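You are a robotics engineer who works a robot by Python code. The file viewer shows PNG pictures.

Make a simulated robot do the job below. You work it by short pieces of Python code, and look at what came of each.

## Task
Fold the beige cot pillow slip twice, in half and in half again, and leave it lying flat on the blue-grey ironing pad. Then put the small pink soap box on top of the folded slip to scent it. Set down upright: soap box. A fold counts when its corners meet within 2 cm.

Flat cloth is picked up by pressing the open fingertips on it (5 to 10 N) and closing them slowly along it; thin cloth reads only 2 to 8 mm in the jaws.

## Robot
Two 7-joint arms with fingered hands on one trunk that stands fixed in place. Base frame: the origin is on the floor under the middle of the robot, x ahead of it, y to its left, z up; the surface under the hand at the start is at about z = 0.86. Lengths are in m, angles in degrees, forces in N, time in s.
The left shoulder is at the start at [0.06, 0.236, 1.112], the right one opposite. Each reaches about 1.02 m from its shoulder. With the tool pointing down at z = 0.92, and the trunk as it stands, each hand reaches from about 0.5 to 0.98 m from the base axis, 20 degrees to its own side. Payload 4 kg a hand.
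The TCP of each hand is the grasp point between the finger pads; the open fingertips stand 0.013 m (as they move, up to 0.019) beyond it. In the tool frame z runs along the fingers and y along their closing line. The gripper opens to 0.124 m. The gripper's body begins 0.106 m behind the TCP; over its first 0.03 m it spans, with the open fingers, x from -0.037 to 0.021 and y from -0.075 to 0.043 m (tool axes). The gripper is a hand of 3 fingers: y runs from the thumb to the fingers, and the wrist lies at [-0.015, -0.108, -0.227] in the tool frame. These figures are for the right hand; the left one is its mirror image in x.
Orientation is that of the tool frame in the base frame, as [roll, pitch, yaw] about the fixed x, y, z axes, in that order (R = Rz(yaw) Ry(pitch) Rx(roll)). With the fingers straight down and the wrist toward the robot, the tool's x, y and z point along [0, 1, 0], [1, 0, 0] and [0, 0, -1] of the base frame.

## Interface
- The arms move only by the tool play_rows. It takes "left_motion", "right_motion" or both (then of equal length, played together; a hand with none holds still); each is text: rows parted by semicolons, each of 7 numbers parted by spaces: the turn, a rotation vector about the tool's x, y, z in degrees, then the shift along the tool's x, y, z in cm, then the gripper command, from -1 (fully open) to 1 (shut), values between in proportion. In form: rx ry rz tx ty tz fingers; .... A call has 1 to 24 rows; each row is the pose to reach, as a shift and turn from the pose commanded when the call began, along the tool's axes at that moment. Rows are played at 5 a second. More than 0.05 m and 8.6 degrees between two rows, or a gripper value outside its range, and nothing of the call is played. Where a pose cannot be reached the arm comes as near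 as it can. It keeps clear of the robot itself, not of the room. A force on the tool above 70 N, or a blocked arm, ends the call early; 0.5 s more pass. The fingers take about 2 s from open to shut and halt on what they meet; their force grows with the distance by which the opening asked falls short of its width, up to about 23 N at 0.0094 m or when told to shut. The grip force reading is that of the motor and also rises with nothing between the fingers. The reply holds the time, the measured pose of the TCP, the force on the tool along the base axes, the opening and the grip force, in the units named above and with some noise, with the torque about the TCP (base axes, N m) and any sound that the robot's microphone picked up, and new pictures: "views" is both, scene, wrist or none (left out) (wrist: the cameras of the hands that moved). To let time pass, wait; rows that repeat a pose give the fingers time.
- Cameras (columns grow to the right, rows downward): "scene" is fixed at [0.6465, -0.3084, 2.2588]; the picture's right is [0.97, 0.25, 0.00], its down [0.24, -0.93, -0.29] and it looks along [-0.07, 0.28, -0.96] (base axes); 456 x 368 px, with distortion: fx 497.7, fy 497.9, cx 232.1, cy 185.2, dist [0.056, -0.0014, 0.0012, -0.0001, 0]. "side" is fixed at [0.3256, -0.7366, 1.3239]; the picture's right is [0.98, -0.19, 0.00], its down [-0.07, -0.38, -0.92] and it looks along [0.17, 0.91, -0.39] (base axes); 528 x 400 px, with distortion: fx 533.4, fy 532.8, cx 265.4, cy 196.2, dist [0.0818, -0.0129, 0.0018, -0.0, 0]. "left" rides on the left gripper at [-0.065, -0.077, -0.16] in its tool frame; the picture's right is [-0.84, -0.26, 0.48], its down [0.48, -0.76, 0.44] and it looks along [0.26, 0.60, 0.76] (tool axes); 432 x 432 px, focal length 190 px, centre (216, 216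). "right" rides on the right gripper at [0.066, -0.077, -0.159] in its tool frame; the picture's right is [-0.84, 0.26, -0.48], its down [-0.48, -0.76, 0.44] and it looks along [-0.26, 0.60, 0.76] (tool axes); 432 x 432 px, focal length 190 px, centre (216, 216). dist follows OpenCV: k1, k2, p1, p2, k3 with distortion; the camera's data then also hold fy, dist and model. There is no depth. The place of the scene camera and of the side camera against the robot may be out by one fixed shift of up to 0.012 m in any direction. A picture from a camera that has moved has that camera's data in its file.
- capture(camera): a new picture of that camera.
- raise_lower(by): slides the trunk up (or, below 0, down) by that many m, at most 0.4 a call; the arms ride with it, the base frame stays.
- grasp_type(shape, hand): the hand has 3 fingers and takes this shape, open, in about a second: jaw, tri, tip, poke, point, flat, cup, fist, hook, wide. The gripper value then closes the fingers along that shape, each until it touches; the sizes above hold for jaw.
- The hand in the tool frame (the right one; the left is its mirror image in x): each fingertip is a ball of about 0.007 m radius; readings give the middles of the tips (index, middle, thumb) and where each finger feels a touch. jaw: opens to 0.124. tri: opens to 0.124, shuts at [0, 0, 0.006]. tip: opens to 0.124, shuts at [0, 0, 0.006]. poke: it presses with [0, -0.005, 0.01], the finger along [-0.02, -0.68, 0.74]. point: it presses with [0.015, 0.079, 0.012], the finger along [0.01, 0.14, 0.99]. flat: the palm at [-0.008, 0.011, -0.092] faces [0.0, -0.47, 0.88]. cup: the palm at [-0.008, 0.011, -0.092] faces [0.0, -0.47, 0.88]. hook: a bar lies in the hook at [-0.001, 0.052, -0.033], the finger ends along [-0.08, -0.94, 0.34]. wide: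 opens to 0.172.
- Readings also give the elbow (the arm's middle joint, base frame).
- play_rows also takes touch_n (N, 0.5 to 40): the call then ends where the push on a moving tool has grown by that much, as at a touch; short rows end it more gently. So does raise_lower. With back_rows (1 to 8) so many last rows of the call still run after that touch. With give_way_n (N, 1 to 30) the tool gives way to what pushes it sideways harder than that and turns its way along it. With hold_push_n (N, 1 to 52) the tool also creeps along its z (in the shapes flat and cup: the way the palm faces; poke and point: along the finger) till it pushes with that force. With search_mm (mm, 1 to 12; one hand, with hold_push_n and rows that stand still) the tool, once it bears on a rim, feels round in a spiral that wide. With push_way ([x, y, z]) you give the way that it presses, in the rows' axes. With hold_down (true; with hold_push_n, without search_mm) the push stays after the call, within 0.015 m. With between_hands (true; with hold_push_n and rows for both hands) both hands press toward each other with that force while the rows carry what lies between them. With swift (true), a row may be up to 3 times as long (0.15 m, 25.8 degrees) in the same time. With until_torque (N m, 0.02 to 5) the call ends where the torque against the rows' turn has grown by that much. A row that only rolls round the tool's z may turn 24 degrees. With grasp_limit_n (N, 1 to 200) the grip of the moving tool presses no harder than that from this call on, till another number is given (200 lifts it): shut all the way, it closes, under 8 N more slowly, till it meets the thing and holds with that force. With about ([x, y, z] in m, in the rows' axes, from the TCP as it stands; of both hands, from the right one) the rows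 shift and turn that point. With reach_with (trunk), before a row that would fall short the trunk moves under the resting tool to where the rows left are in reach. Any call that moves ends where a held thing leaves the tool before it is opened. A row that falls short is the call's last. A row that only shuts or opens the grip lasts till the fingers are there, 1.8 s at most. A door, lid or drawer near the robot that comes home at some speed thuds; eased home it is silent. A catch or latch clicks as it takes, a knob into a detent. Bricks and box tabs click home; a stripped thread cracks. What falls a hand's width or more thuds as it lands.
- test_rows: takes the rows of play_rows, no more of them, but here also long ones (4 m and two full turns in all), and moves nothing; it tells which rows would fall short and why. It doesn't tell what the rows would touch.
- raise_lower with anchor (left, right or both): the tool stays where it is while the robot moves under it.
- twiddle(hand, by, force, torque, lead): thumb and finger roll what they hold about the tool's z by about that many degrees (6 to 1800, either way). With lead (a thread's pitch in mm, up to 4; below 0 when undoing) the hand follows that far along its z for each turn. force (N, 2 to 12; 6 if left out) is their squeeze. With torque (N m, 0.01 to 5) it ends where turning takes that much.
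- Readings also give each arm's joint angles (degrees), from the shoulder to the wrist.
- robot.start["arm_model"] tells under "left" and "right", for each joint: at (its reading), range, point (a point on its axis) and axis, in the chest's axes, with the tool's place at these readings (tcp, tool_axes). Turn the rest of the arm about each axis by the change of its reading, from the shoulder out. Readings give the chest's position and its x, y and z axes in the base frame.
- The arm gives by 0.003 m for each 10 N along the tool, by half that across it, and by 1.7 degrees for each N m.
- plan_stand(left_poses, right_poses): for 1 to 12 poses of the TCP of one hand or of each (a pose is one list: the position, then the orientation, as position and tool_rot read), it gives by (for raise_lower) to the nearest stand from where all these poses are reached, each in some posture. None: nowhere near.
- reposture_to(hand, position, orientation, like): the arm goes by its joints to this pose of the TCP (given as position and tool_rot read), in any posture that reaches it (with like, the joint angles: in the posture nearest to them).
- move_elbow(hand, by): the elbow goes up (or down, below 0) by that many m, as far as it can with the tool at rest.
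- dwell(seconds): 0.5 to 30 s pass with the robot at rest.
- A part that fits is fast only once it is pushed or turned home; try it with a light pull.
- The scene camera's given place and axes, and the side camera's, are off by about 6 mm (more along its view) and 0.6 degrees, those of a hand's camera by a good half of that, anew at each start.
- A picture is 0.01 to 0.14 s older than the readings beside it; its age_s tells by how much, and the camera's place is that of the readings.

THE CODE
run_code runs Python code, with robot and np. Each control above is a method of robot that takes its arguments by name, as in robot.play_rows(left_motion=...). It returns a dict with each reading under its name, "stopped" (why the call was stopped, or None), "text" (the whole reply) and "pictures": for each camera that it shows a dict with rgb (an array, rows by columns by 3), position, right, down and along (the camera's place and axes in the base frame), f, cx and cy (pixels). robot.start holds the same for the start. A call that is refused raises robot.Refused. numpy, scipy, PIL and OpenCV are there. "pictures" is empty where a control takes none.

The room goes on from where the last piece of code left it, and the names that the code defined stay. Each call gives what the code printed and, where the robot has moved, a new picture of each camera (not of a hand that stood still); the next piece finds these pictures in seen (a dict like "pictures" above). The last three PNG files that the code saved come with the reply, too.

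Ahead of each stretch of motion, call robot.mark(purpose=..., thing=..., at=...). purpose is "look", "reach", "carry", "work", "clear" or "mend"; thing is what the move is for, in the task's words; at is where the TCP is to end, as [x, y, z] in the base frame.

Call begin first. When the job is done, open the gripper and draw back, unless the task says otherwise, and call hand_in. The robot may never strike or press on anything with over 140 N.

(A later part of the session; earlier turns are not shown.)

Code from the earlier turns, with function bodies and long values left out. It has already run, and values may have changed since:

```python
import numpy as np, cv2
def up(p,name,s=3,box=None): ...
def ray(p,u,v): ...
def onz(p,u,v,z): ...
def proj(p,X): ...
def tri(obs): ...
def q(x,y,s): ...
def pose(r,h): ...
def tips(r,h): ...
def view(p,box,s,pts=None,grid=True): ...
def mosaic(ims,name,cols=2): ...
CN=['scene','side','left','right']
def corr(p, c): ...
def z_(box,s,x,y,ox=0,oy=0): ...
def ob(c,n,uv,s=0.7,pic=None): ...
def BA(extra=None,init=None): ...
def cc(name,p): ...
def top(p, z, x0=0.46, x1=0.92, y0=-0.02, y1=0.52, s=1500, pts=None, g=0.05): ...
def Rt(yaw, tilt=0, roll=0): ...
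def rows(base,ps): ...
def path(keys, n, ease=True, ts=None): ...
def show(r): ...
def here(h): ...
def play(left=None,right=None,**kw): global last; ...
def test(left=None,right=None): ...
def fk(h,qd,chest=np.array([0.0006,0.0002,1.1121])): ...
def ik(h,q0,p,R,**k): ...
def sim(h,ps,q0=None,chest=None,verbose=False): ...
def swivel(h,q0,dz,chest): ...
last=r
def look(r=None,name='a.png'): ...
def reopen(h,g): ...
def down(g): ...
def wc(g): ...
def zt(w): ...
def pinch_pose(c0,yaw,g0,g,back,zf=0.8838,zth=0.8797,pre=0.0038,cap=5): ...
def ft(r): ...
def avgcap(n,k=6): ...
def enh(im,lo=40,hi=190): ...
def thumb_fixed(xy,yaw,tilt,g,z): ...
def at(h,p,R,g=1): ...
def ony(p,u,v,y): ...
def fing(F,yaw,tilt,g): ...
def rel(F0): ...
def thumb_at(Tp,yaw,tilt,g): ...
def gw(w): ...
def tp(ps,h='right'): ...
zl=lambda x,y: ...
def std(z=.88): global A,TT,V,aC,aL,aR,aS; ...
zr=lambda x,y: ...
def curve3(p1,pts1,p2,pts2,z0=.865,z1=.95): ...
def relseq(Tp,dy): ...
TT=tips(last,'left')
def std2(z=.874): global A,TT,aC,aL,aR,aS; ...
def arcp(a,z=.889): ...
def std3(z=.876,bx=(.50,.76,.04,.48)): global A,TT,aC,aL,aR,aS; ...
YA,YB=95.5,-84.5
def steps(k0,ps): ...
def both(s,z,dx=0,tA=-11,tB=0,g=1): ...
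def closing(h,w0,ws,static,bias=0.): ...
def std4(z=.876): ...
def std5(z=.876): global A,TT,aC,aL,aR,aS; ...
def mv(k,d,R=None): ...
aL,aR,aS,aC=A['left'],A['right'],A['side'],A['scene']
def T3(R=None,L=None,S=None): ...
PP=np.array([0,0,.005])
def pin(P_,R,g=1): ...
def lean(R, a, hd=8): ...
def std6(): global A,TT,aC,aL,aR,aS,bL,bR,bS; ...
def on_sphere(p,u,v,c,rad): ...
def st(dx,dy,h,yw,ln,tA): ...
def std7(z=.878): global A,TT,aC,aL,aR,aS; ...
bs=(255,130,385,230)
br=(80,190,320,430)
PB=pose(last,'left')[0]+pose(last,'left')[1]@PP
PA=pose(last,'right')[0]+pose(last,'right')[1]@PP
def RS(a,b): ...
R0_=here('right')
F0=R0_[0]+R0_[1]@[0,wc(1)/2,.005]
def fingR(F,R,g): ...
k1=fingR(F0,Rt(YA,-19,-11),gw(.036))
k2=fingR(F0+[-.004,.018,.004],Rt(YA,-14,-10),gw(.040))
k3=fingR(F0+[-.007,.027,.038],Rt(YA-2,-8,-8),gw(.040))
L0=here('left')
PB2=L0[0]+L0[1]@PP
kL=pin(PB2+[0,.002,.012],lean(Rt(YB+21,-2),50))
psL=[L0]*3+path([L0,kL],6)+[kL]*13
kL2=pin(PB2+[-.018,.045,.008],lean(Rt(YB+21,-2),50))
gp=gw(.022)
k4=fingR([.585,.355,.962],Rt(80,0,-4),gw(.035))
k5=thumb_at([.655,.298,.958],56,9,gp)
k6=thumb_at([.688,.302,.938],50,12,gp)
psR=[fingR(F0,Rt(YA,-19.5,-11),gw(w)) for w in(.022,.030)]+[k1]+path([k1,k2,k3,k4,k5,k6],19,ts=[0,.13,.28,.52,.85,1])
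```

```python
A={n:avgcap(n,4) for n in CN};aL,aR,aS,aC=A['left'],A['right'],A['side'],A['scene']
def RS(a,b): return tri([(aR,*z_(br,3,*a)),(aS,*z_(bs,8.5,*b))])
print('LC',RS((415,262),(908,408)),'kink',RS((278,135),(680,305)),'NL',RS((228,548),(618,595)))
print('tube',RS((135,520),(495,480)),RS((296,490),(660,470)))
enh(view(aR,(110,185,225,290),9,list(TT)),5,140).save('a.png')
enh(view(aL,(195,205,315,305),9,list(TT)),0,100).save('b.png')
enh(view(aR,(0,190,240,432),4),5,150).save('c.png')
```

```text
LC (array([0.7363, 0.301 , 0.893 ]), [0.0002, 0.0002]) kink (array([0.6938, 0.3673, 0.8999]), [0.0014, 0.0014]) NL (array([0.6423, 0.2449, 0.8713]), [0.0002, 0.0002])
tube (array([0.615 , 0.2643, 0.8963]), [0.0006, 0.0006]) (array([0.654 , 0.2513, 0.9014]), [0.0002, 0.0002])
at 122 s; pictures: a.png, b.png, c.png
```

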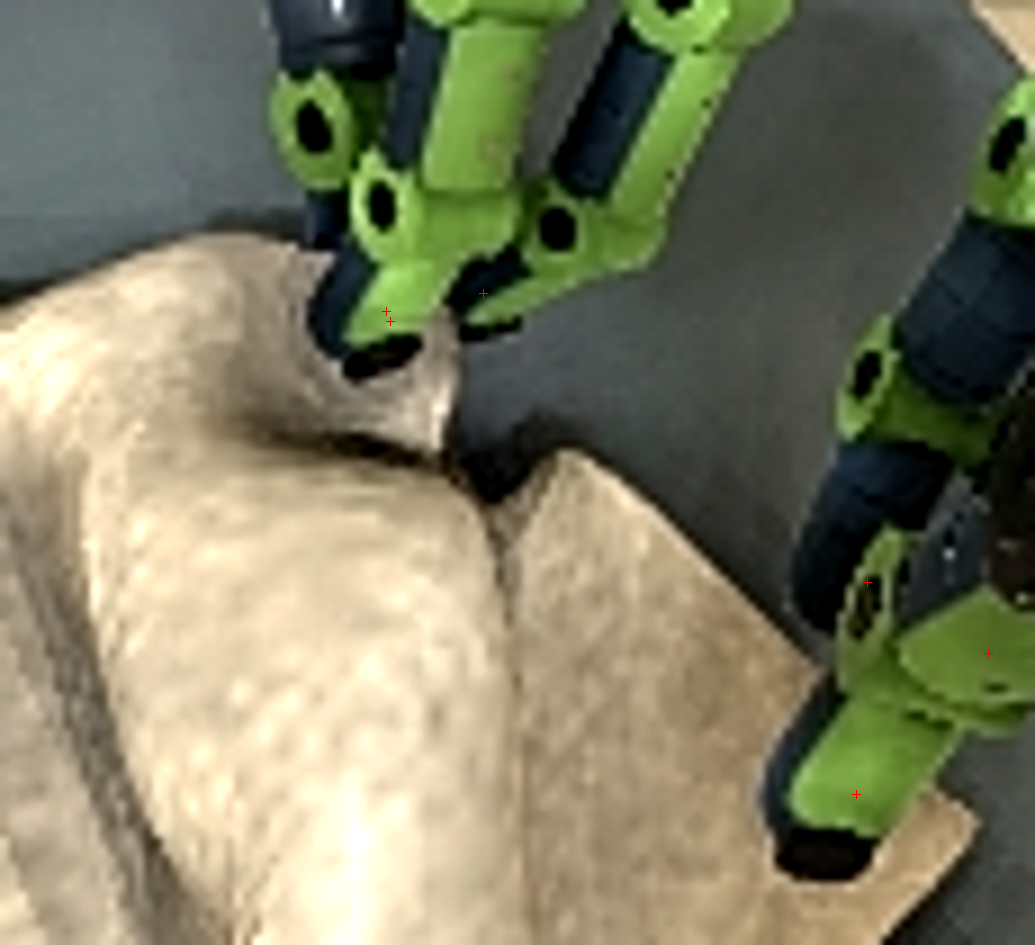

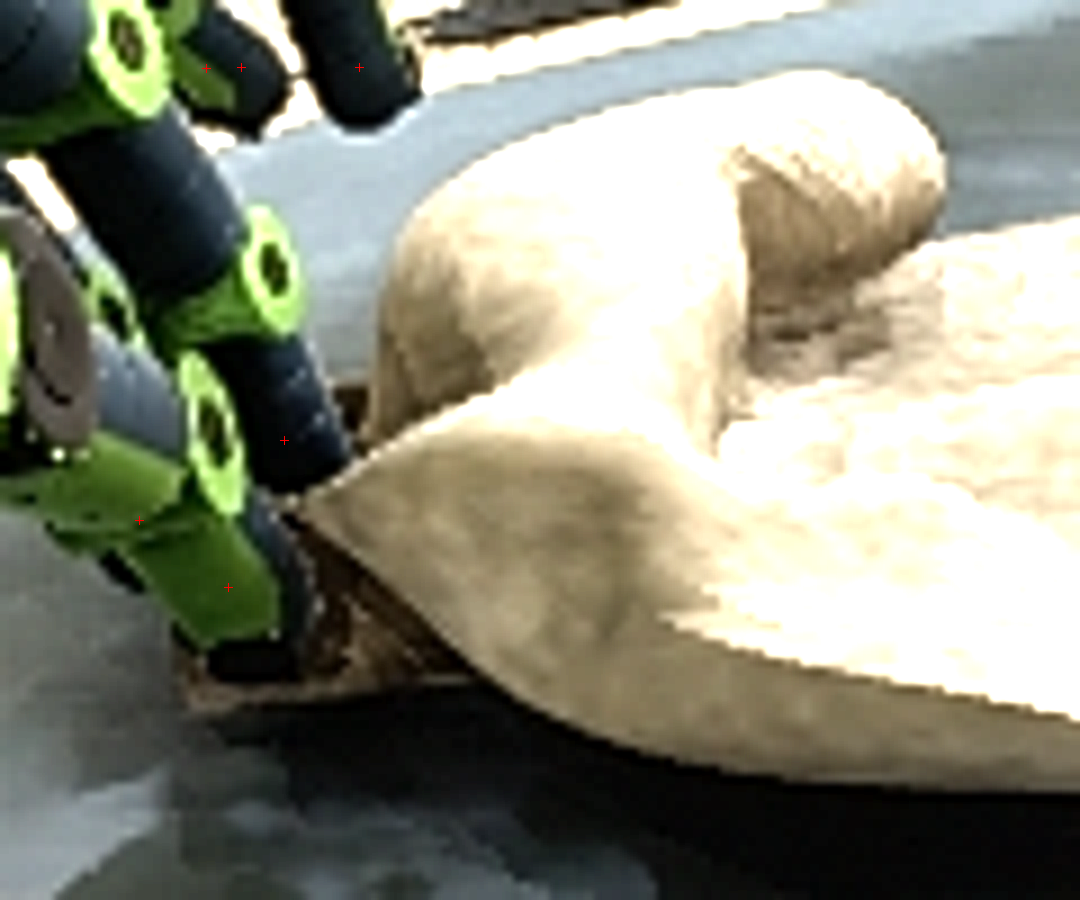

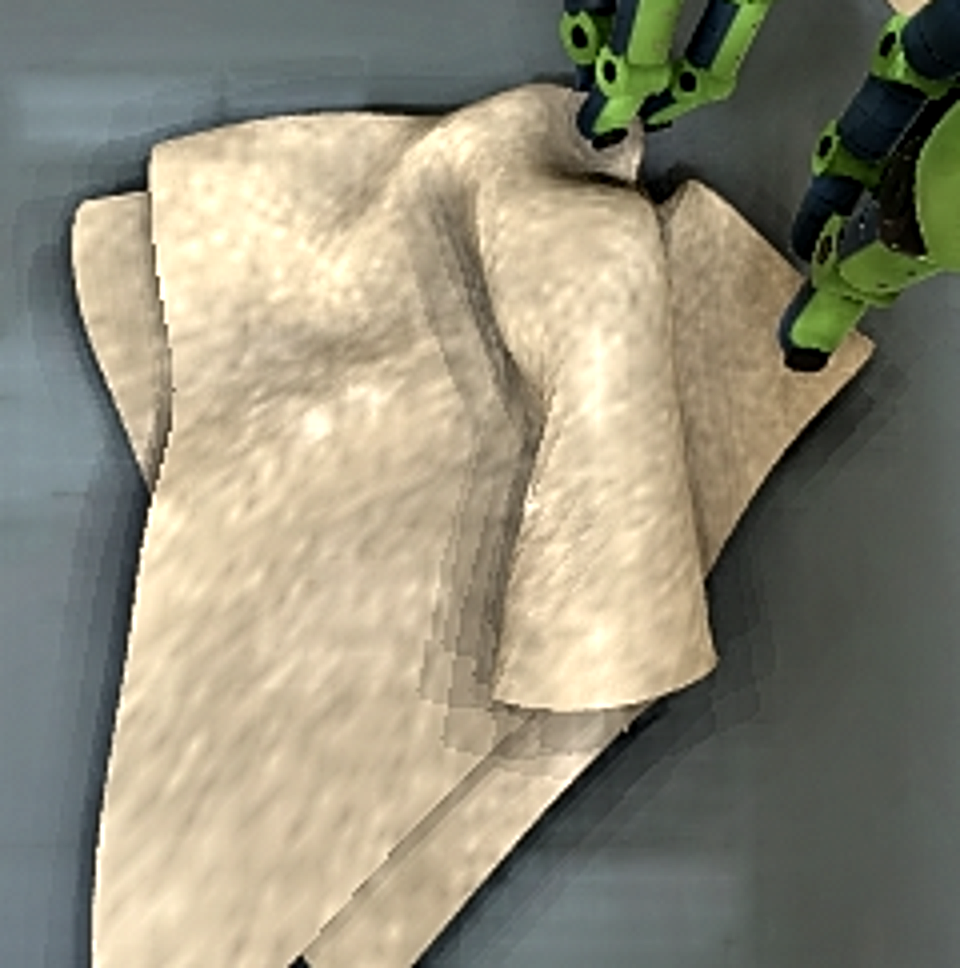

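```python
kp=thumb_at([.711,.307,.889],50,12,gp)
psR=path([here('right'),thumb_at([.702,.306,.912],50,12,gp),kp],5)
robot.mark(purpose='mend',thing='pillow slip',at=list(map(float,kp[0])))
play(right=psR)
r=play(right=[kp]*5,hold_push_n=5)
print(tips(r,'right'))
L0=here('left');PB2=L0[0]+L0[1]@PP
kL2=pin(PB2+[-.017,.037,-.006],L0[1])
robot.mark(purpose='mend',thing='pillow slip',at=list(map(float,kL2[0])))
r=play(left=path([L0,kL2],9))
std7()
mosaic([enh(view(aR,(0,130,260,400),2.8),10,170),enh(view(aL,(140,130,400,400),2.8),10,190)],'b.png')
```

```text
t 123.6 stopped None
left [0.6731, 0.3939, 0.9076] [133.6, 14.0, 19.8] F [0.6, -0.7, 0.5] w 0.0 gf 23.4 
    tips [[-0.0093, 0.0072, 0.0049], [0.01, 0.0064, 0.0048], [0.0026, -0.0045, 0.0065]] q [23.5, 61.0, -25.9, 63.1, -101.2, -100.8, 57.8] elb [0.3865, 0.4435, 1.208]
right [0.7165, 0.3148, 0.8962] [168.2, 0.0, 140.1] F [0.5, 0.2, 0.1] w 0.0076 gf 0.0 
    tips [[0.0078, 0.0113, 0.0046], [-0.0094, 0.0108, 0.0053], [0.0004, -0.0105, 0.0075]] q [-21.8, 77.4, 27.1, 58.9, -68.0, 19.9, 24.4] elb [0.4216, -0.0998, 1.216]
t 124.9 stopped None
left [0.6729, 0.3939, 0.9076] [133.6, 14.0, 19.8] F [-0.4, 0.1, 0.3] w 0.0 gf 23.1 
    tips [[-0.0093, 0.0072, 0.0049], [0.01, 0.0064, 0.0048], [0.0026, -0.0045, 0.0065]] q [23.5, 61.1, -25.9, 63.1, -101.2, -100.8, 57.8] elb [0.3865, 0.4435, 1.208]
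right [0.7191, 0.3151, 0.8916] [167.9, 0.1, 140.1] F [1.1, -0.6, 2.6] w 0.0075 gf 0.2 
    tips [[0.0078, 0.0113, 0.0046], [-0.0094, 0.0108, 0.0053], [0.0004, -0.0105, 0.0075]] q [-21.9, 78.0, 26.7, 58.5, -68.2, 19.3, 24.6] elb [0.4198, -0.1023, 1.212]
[[0.7208 0.3293 0.8895]
 [0.7338 0.318  0.8887]
 [0.7132 0.3087 0.8821]]
t 127.4 stopped None
left [0.6546, 0.4302, 0.9019] [133.6, 14.1, 19.8] F [0.9, -0.6, 0.1] w 0.0 gf 22.8 
    tips [[-0.0113, 0.005, 0.0056], [0.0088, 0.0065, 0.005], [0.0026, 0.0014, 0.0062]] q [27.0, 62.0, -26.5, 59.9, -102.1, -104.0, 58.1] elb [0.379, 0.4605, 1.1941]
right [0.7189, 0.3155, 0.8911] [168.0, 0.0, 140.1] F [0.1, 2.0, 2.5] w 0.0077 gf 0.1 
    tips [[0.0078, 0.0113, 0.0046], [-0.0094, 0.0108, 0.0053], [0.0004, -0.0105, 0.0075]] q [-21.9, 78.0, 26.7, 58.4, -68.1, 19.4, 24.6] elb [0.4198, -0.1023, 1.212]
[[0.6468 0.4194 0.9044]
 [0.6657 0.4256 0.901 ]
 [0.6581 0.4257 0.8981]
 [0.7206 0.3297 0.8889]
 [0.7336 0.3184 0.8882]
 [0.713  0.3091 0.8816]]
at 128 s; pictures: scene, right, left, side, a.png, c.png, b.png
```

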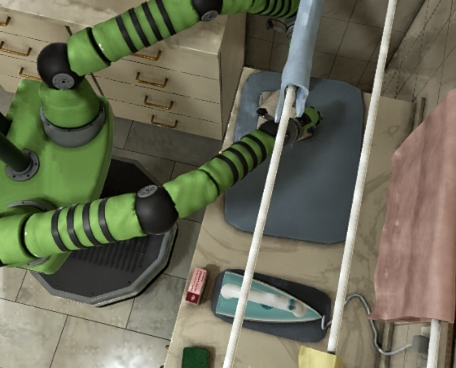

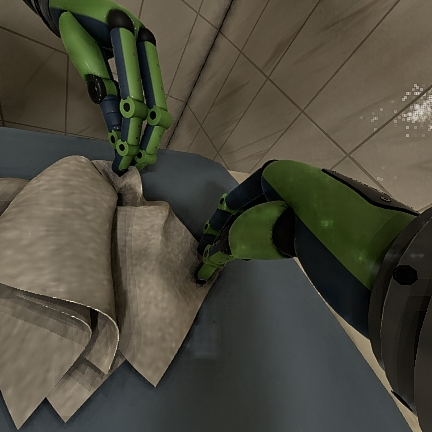

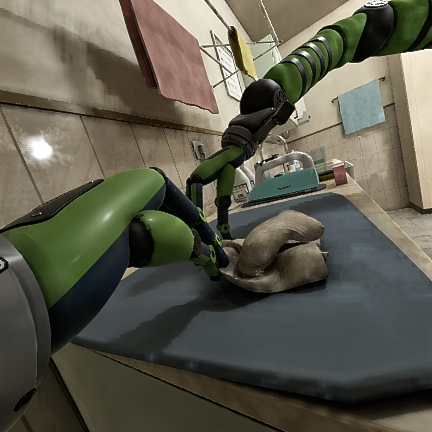

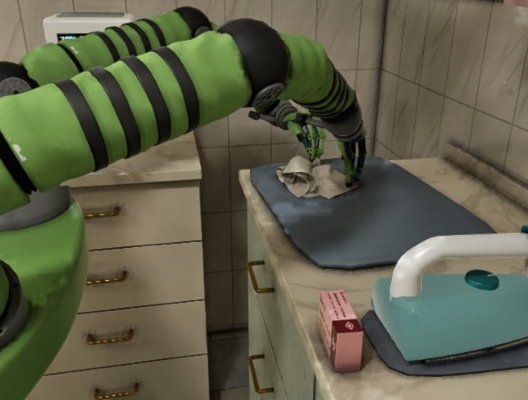

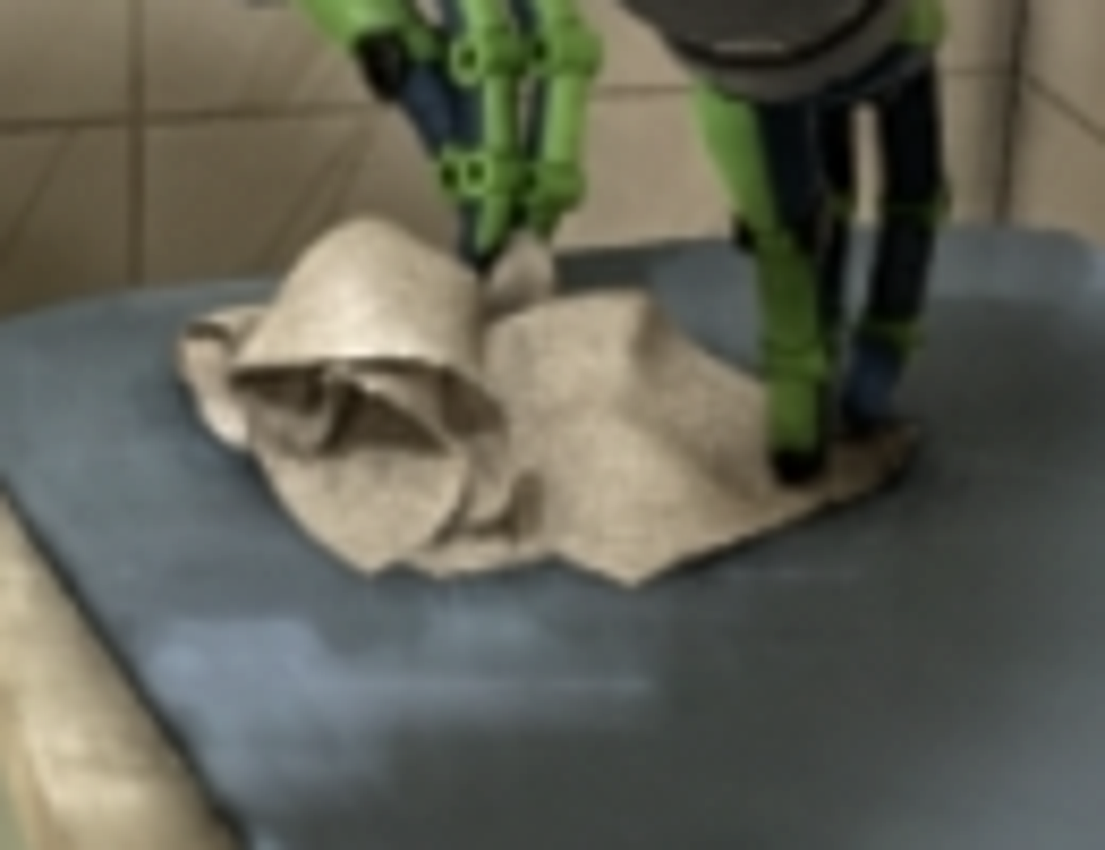

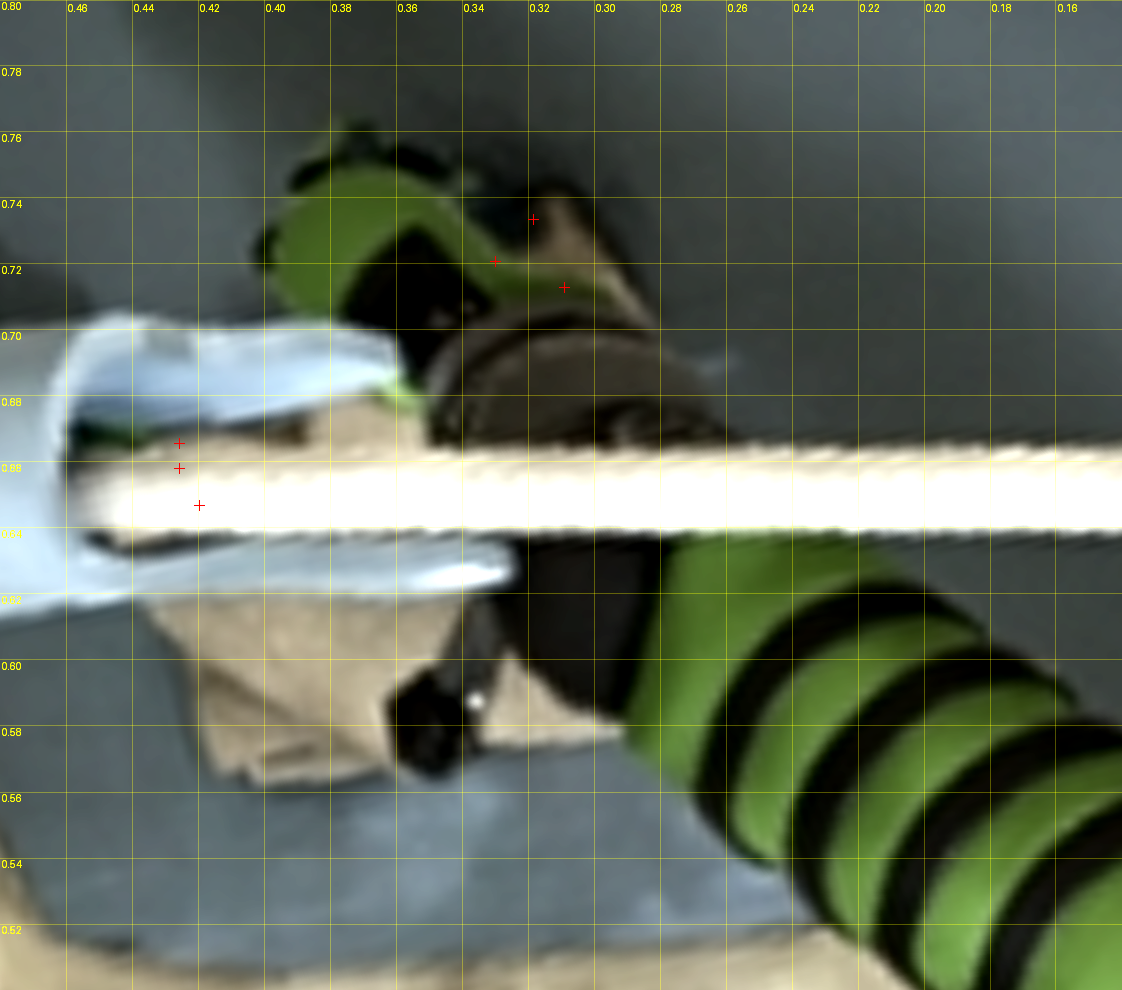

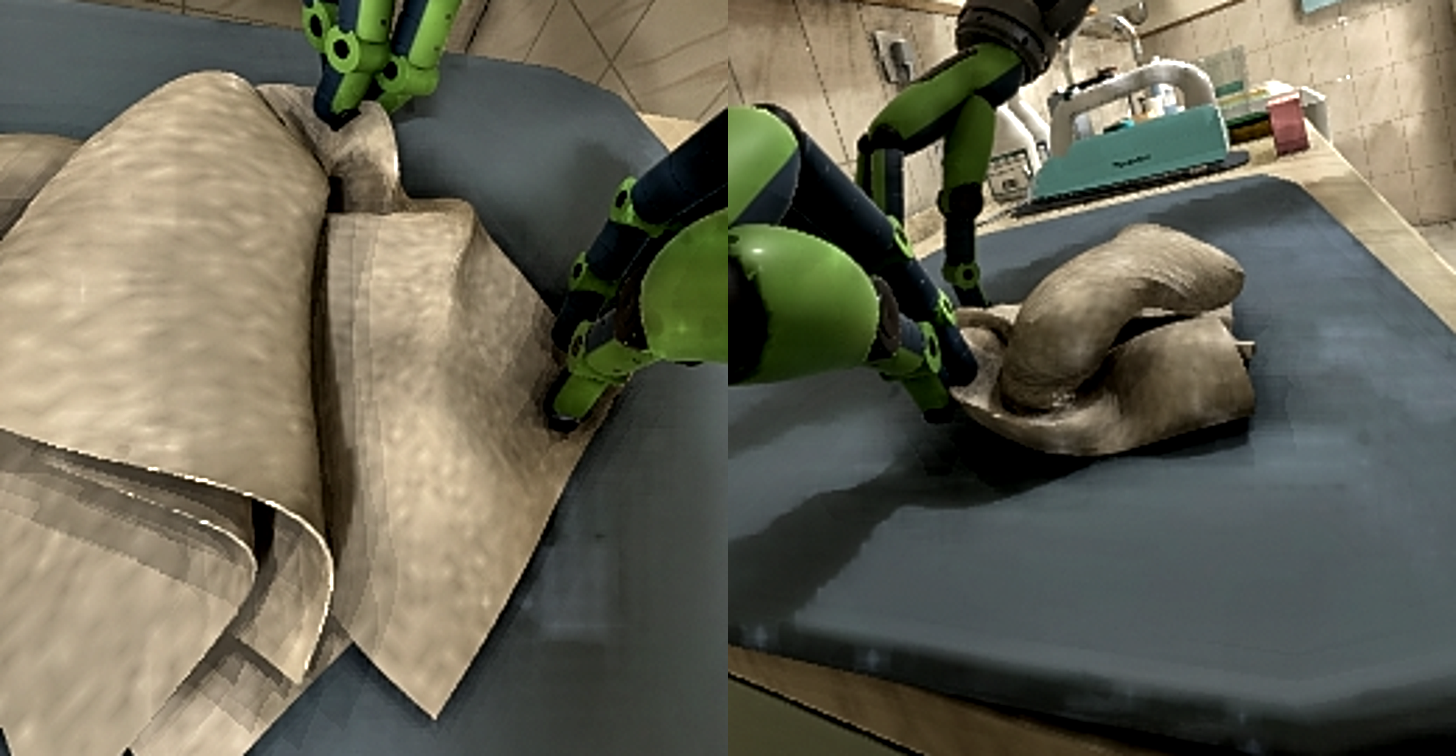

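```python
A={n:avgcap(n,4) for n in CN};aL,aR,aS,aC=A['left'],A['right'],A['side'],A['scene']
enh(view(aR,(0,140,240,432),3.8),5,150).save('a.png')
enh(view(aL,(195,195,345,305),8,list(TT)),0,130).save('b.png')
enh(view(aS,(268,148,368,208),12),0,190).save('c.png')
```

```text
at 128 s; pictures: a.png, b.png, c.png
```

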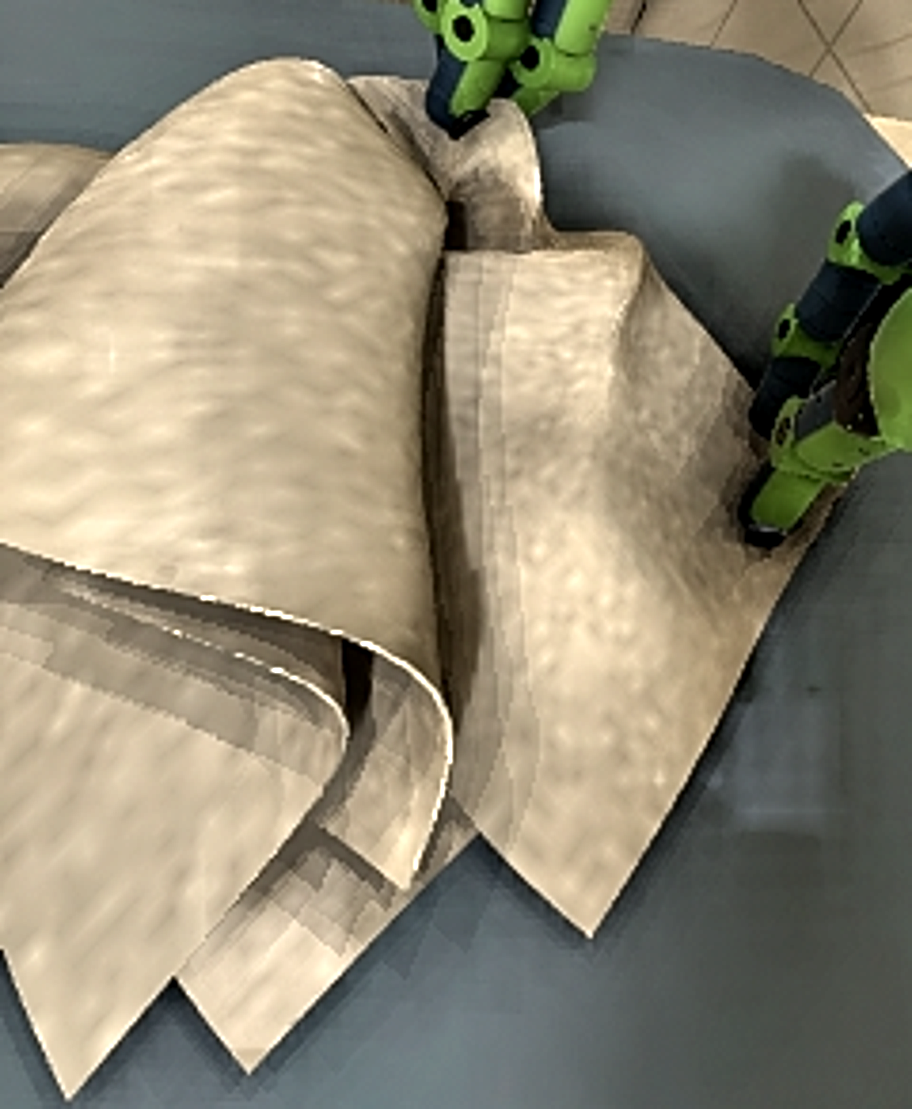

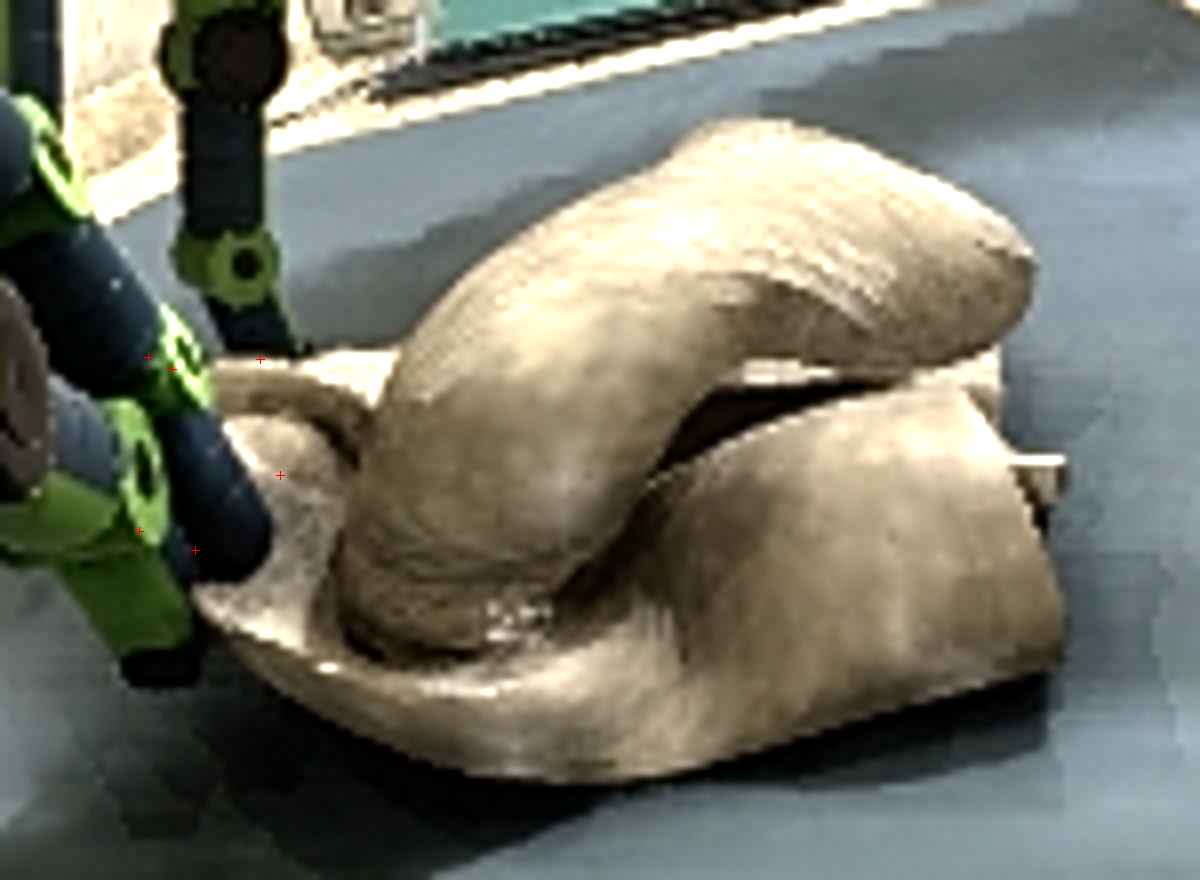

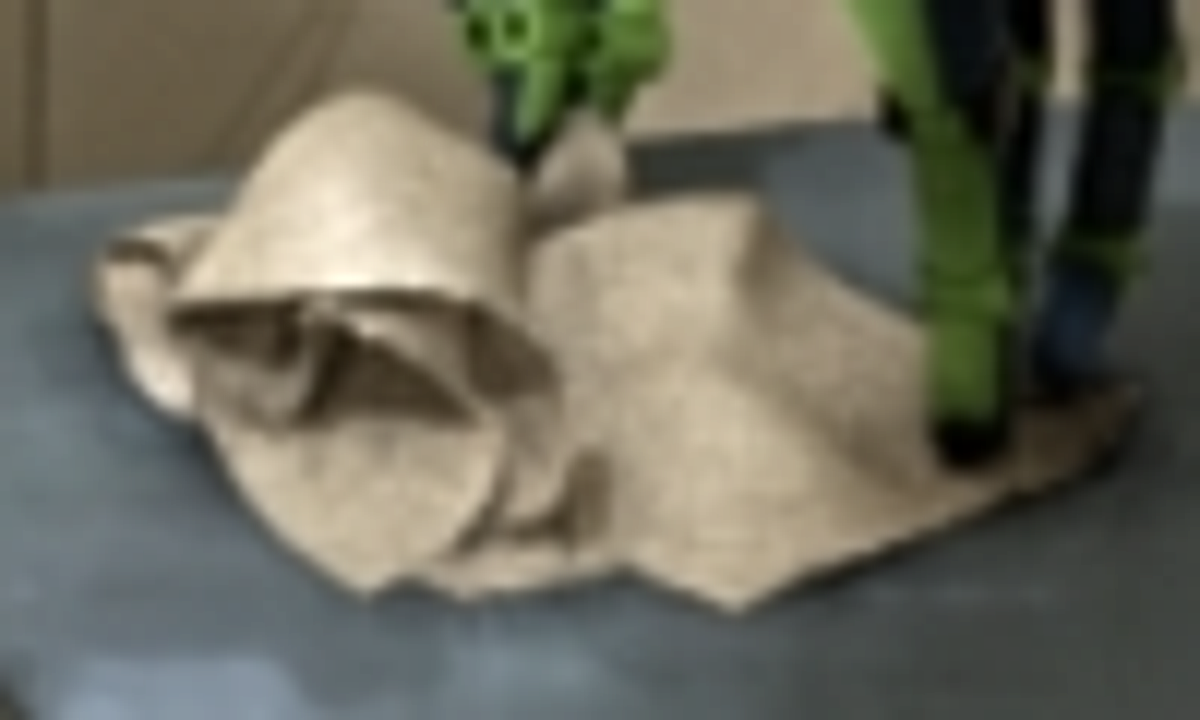

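```python
L0=here('left');T0=L0[0]+L0[1]@[0,-wc(1)/2,zt(wc(1))];print(T0)
def thR(Tp,R,g):
    w=wc(g);return (np.array(Tp,float)-R@np.array([0,-w/2,zt(w)]),R,g)
ps=[thR(T0,L0[1],gw(w)) for w in(.02,.027,.034)]
k1=ps[-1];k2=thR(T0+[-.004,.022,.004],lean(Rt(YB+21,-2),45),gw(.036));k3=thR(T0+[-.004,.034,.04],lean(Rt(YB+21,-2),32),gw(.04));k4=thR(T0+[-.004,.02,.085],lean(Rt(YB+21,-2),14),gw(.045))
ps+=path([k1,k2,k3,k4],10)
print(steps(L0,ps));test(left=ps)
robot.mark(purpose='clear',thing='pillow slip',at=list(map(float,k4[0])))
r=play(left=ps)
def std8(z=.878,bx=(.50,.80,.14,.50)):
    global A,aL,aR,aS,aC,TT
    A={n:avgcap(n,3) for n in CN};aL,aR,aS,aC=A['left'],A['right'],A['side'],A['scene']
    TT=np.vstack([tips(last,'left'),tips(last,'right')]);print(TT)
    enh(view(aS,(255,130,385,230),8.5),0,200).save('a.png')
    mosaic([enh(view(aR,(0,132,280,432),2.6),10,170),enh(view(aL,(152,132,432,432),2.6),10,190)],'b.png')
    enh(top(aC,z,*bx,3000,list(TT),.02),10,190).save('c.png')
std8()
```

```text
[0.6536 0.43   0.8936]
(np.float64(0.016), np.float64(5.2))
every row is in reach
left fingertips at the last pose, as now bent (base frame): [[0.66, 0.424, 0.984], [0.671, 0.429, 0.983], [0.667, 0.434, 0.983]]
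t 131.3 stopped None
left [0.6586, 0.4326, 0.9873] [168.5, 4.4, 25.8] F [0.7, 0.6, 1.2] w 0.0297 gf 0.1 
    tips [[-0.0083, 0.022, 0.0053], [0.0094, 0.0226, 0.005], [-0.0005, -0.023, 0.0077]] q [3.1, 43.6, -43.1, 74.6, -120.5, -81.8, 61.2] elb [0.3544, 0.3711, 1.3479]
right [0.7191, 0.3154, 0.8914] [168.1, 0.0, 140.0] F [-0.2, -0.2, 1.5] w 0.0082 gf 0.0 
    tips [[0.0078, 0.0113, 0.0046], [-0.0094, 0.0108, 0.0053], [0.0002, -0.0128, 0.0077]] q [-21.9, 78.1, 26.9, 58.2, -68.0, 19.6, 24.3] elb [0.4198, -0.1023, 1.212]
[[0.6609 0.4086 0.9871]
 [0.6771 0.4158 0.9862]
 [0.6482 0.4509 0.9752]
 [0.7208 0.3296 0.8892]
 [0.7338 0.3183 0.8884]
 [0.7119 0.3072 0.8812]]
at 131 s; pictures: scene, left, side, a.png, b.png, c.png
```

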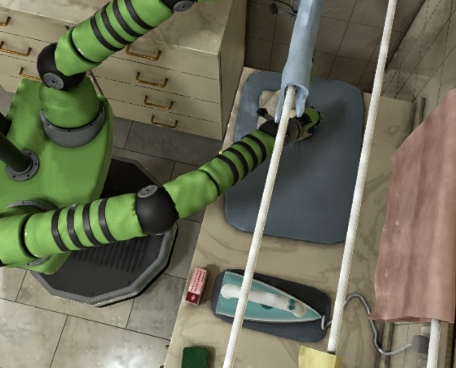

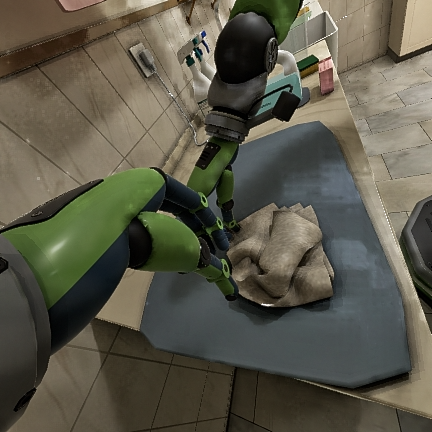

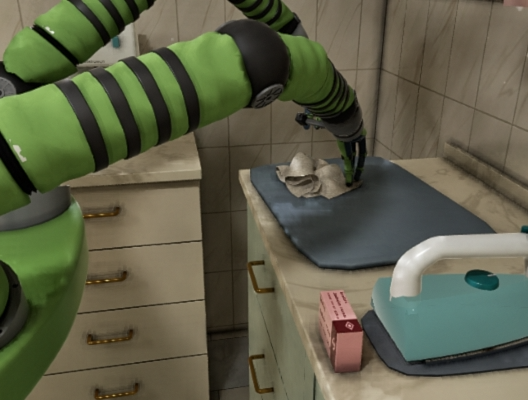

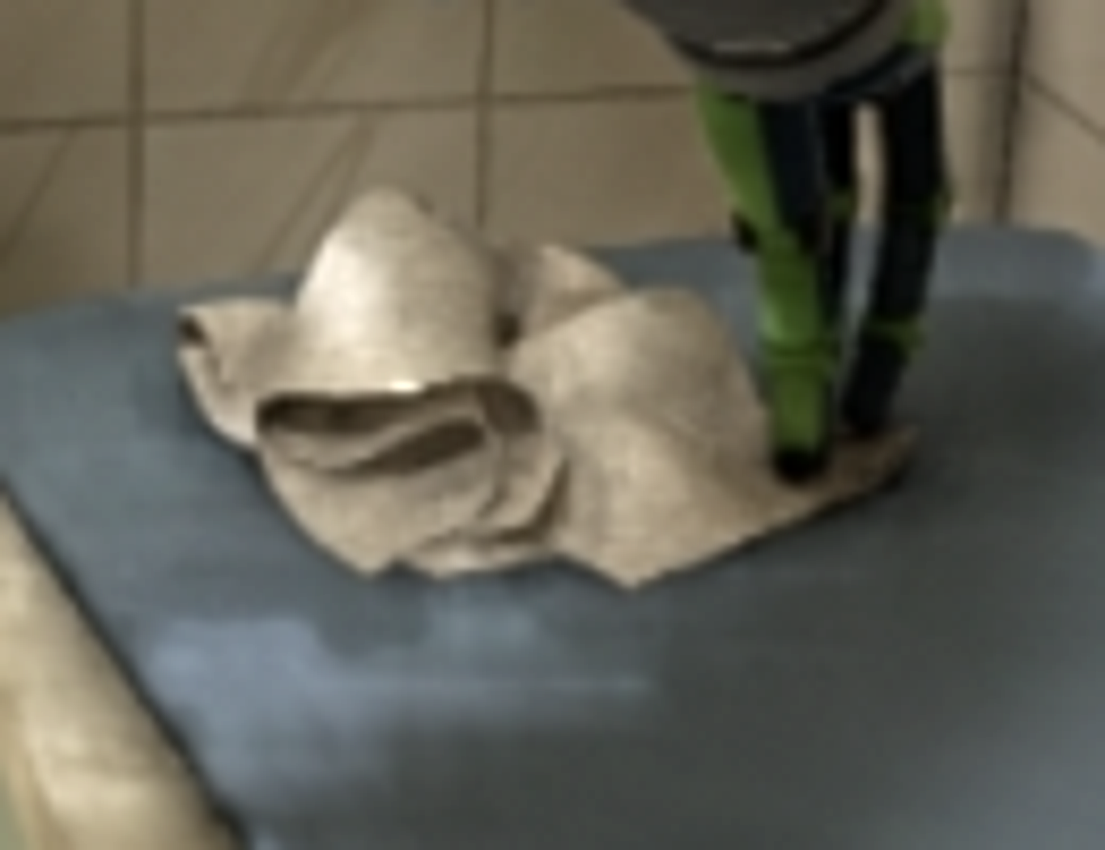

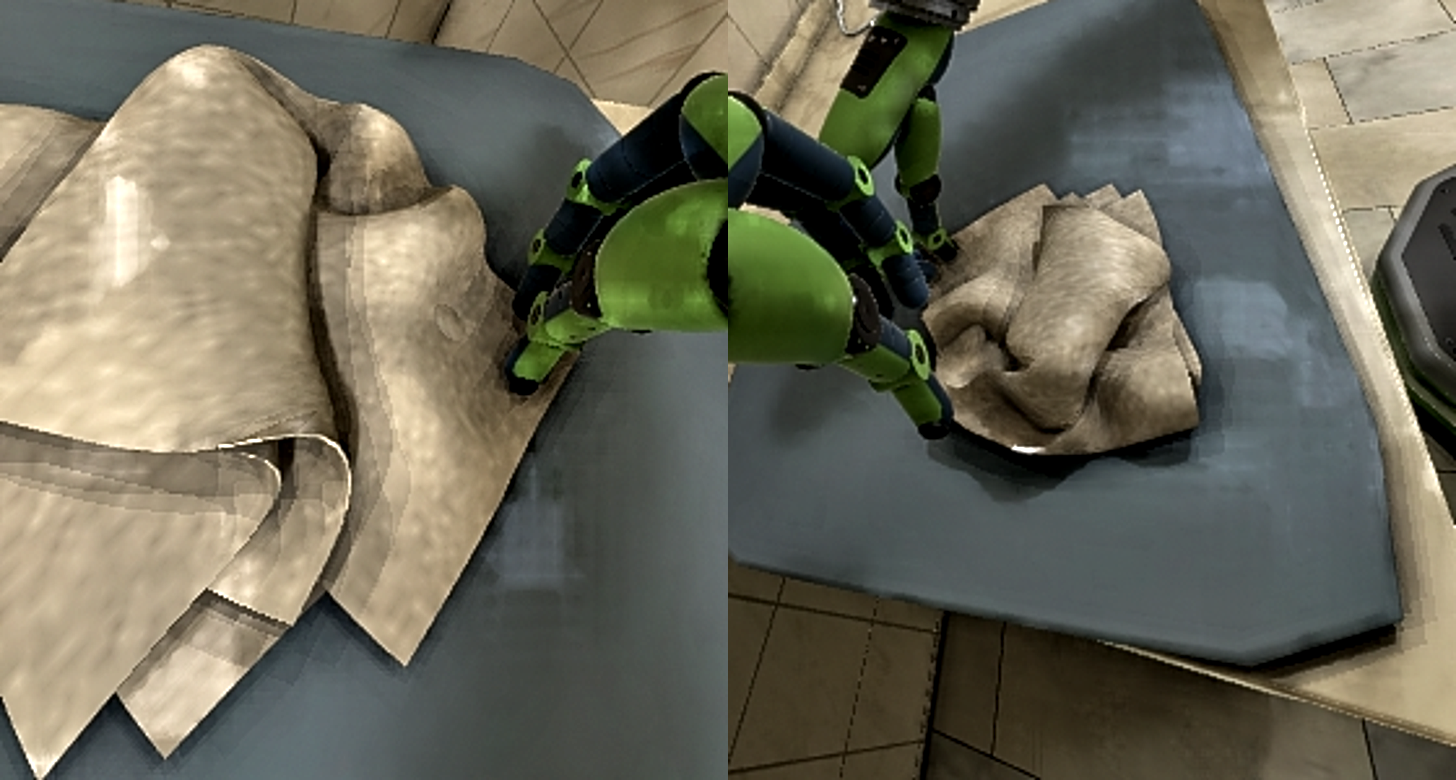

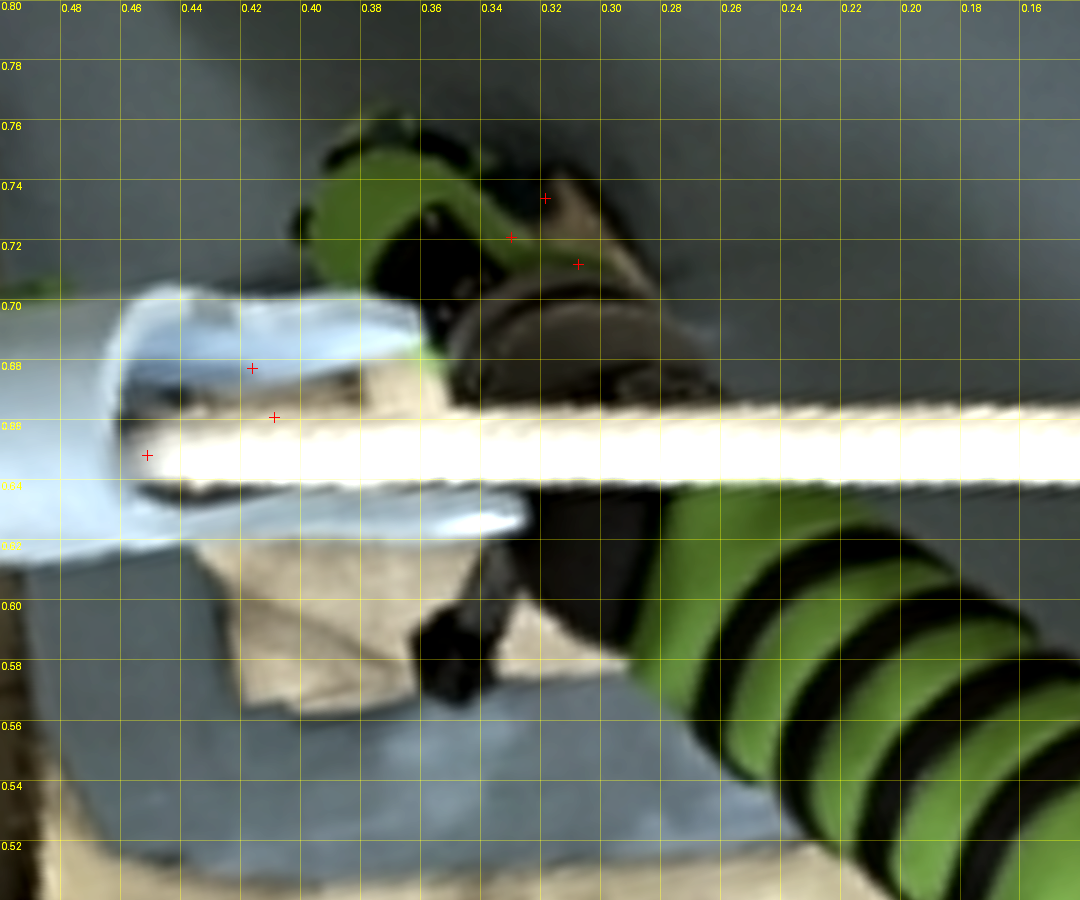

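```python
A={n:avgcap(n,4) for n in CN};aL,aR,aS,aC=A['left'],A['right'],A['side'],A['scene']
bR=(0,270,180,432);bS=(272,160,352,205);bL=(225,190,345,315)
enh(view(aR,bR,6),5,160).save('a.png')
enh(view(aS,bS,15),0,190).save('b.png')
enh(view(aL,bL,8),5,170).save('c.png')
```

```text
at 131 s; pictures: a.png, b.png, c.png
```

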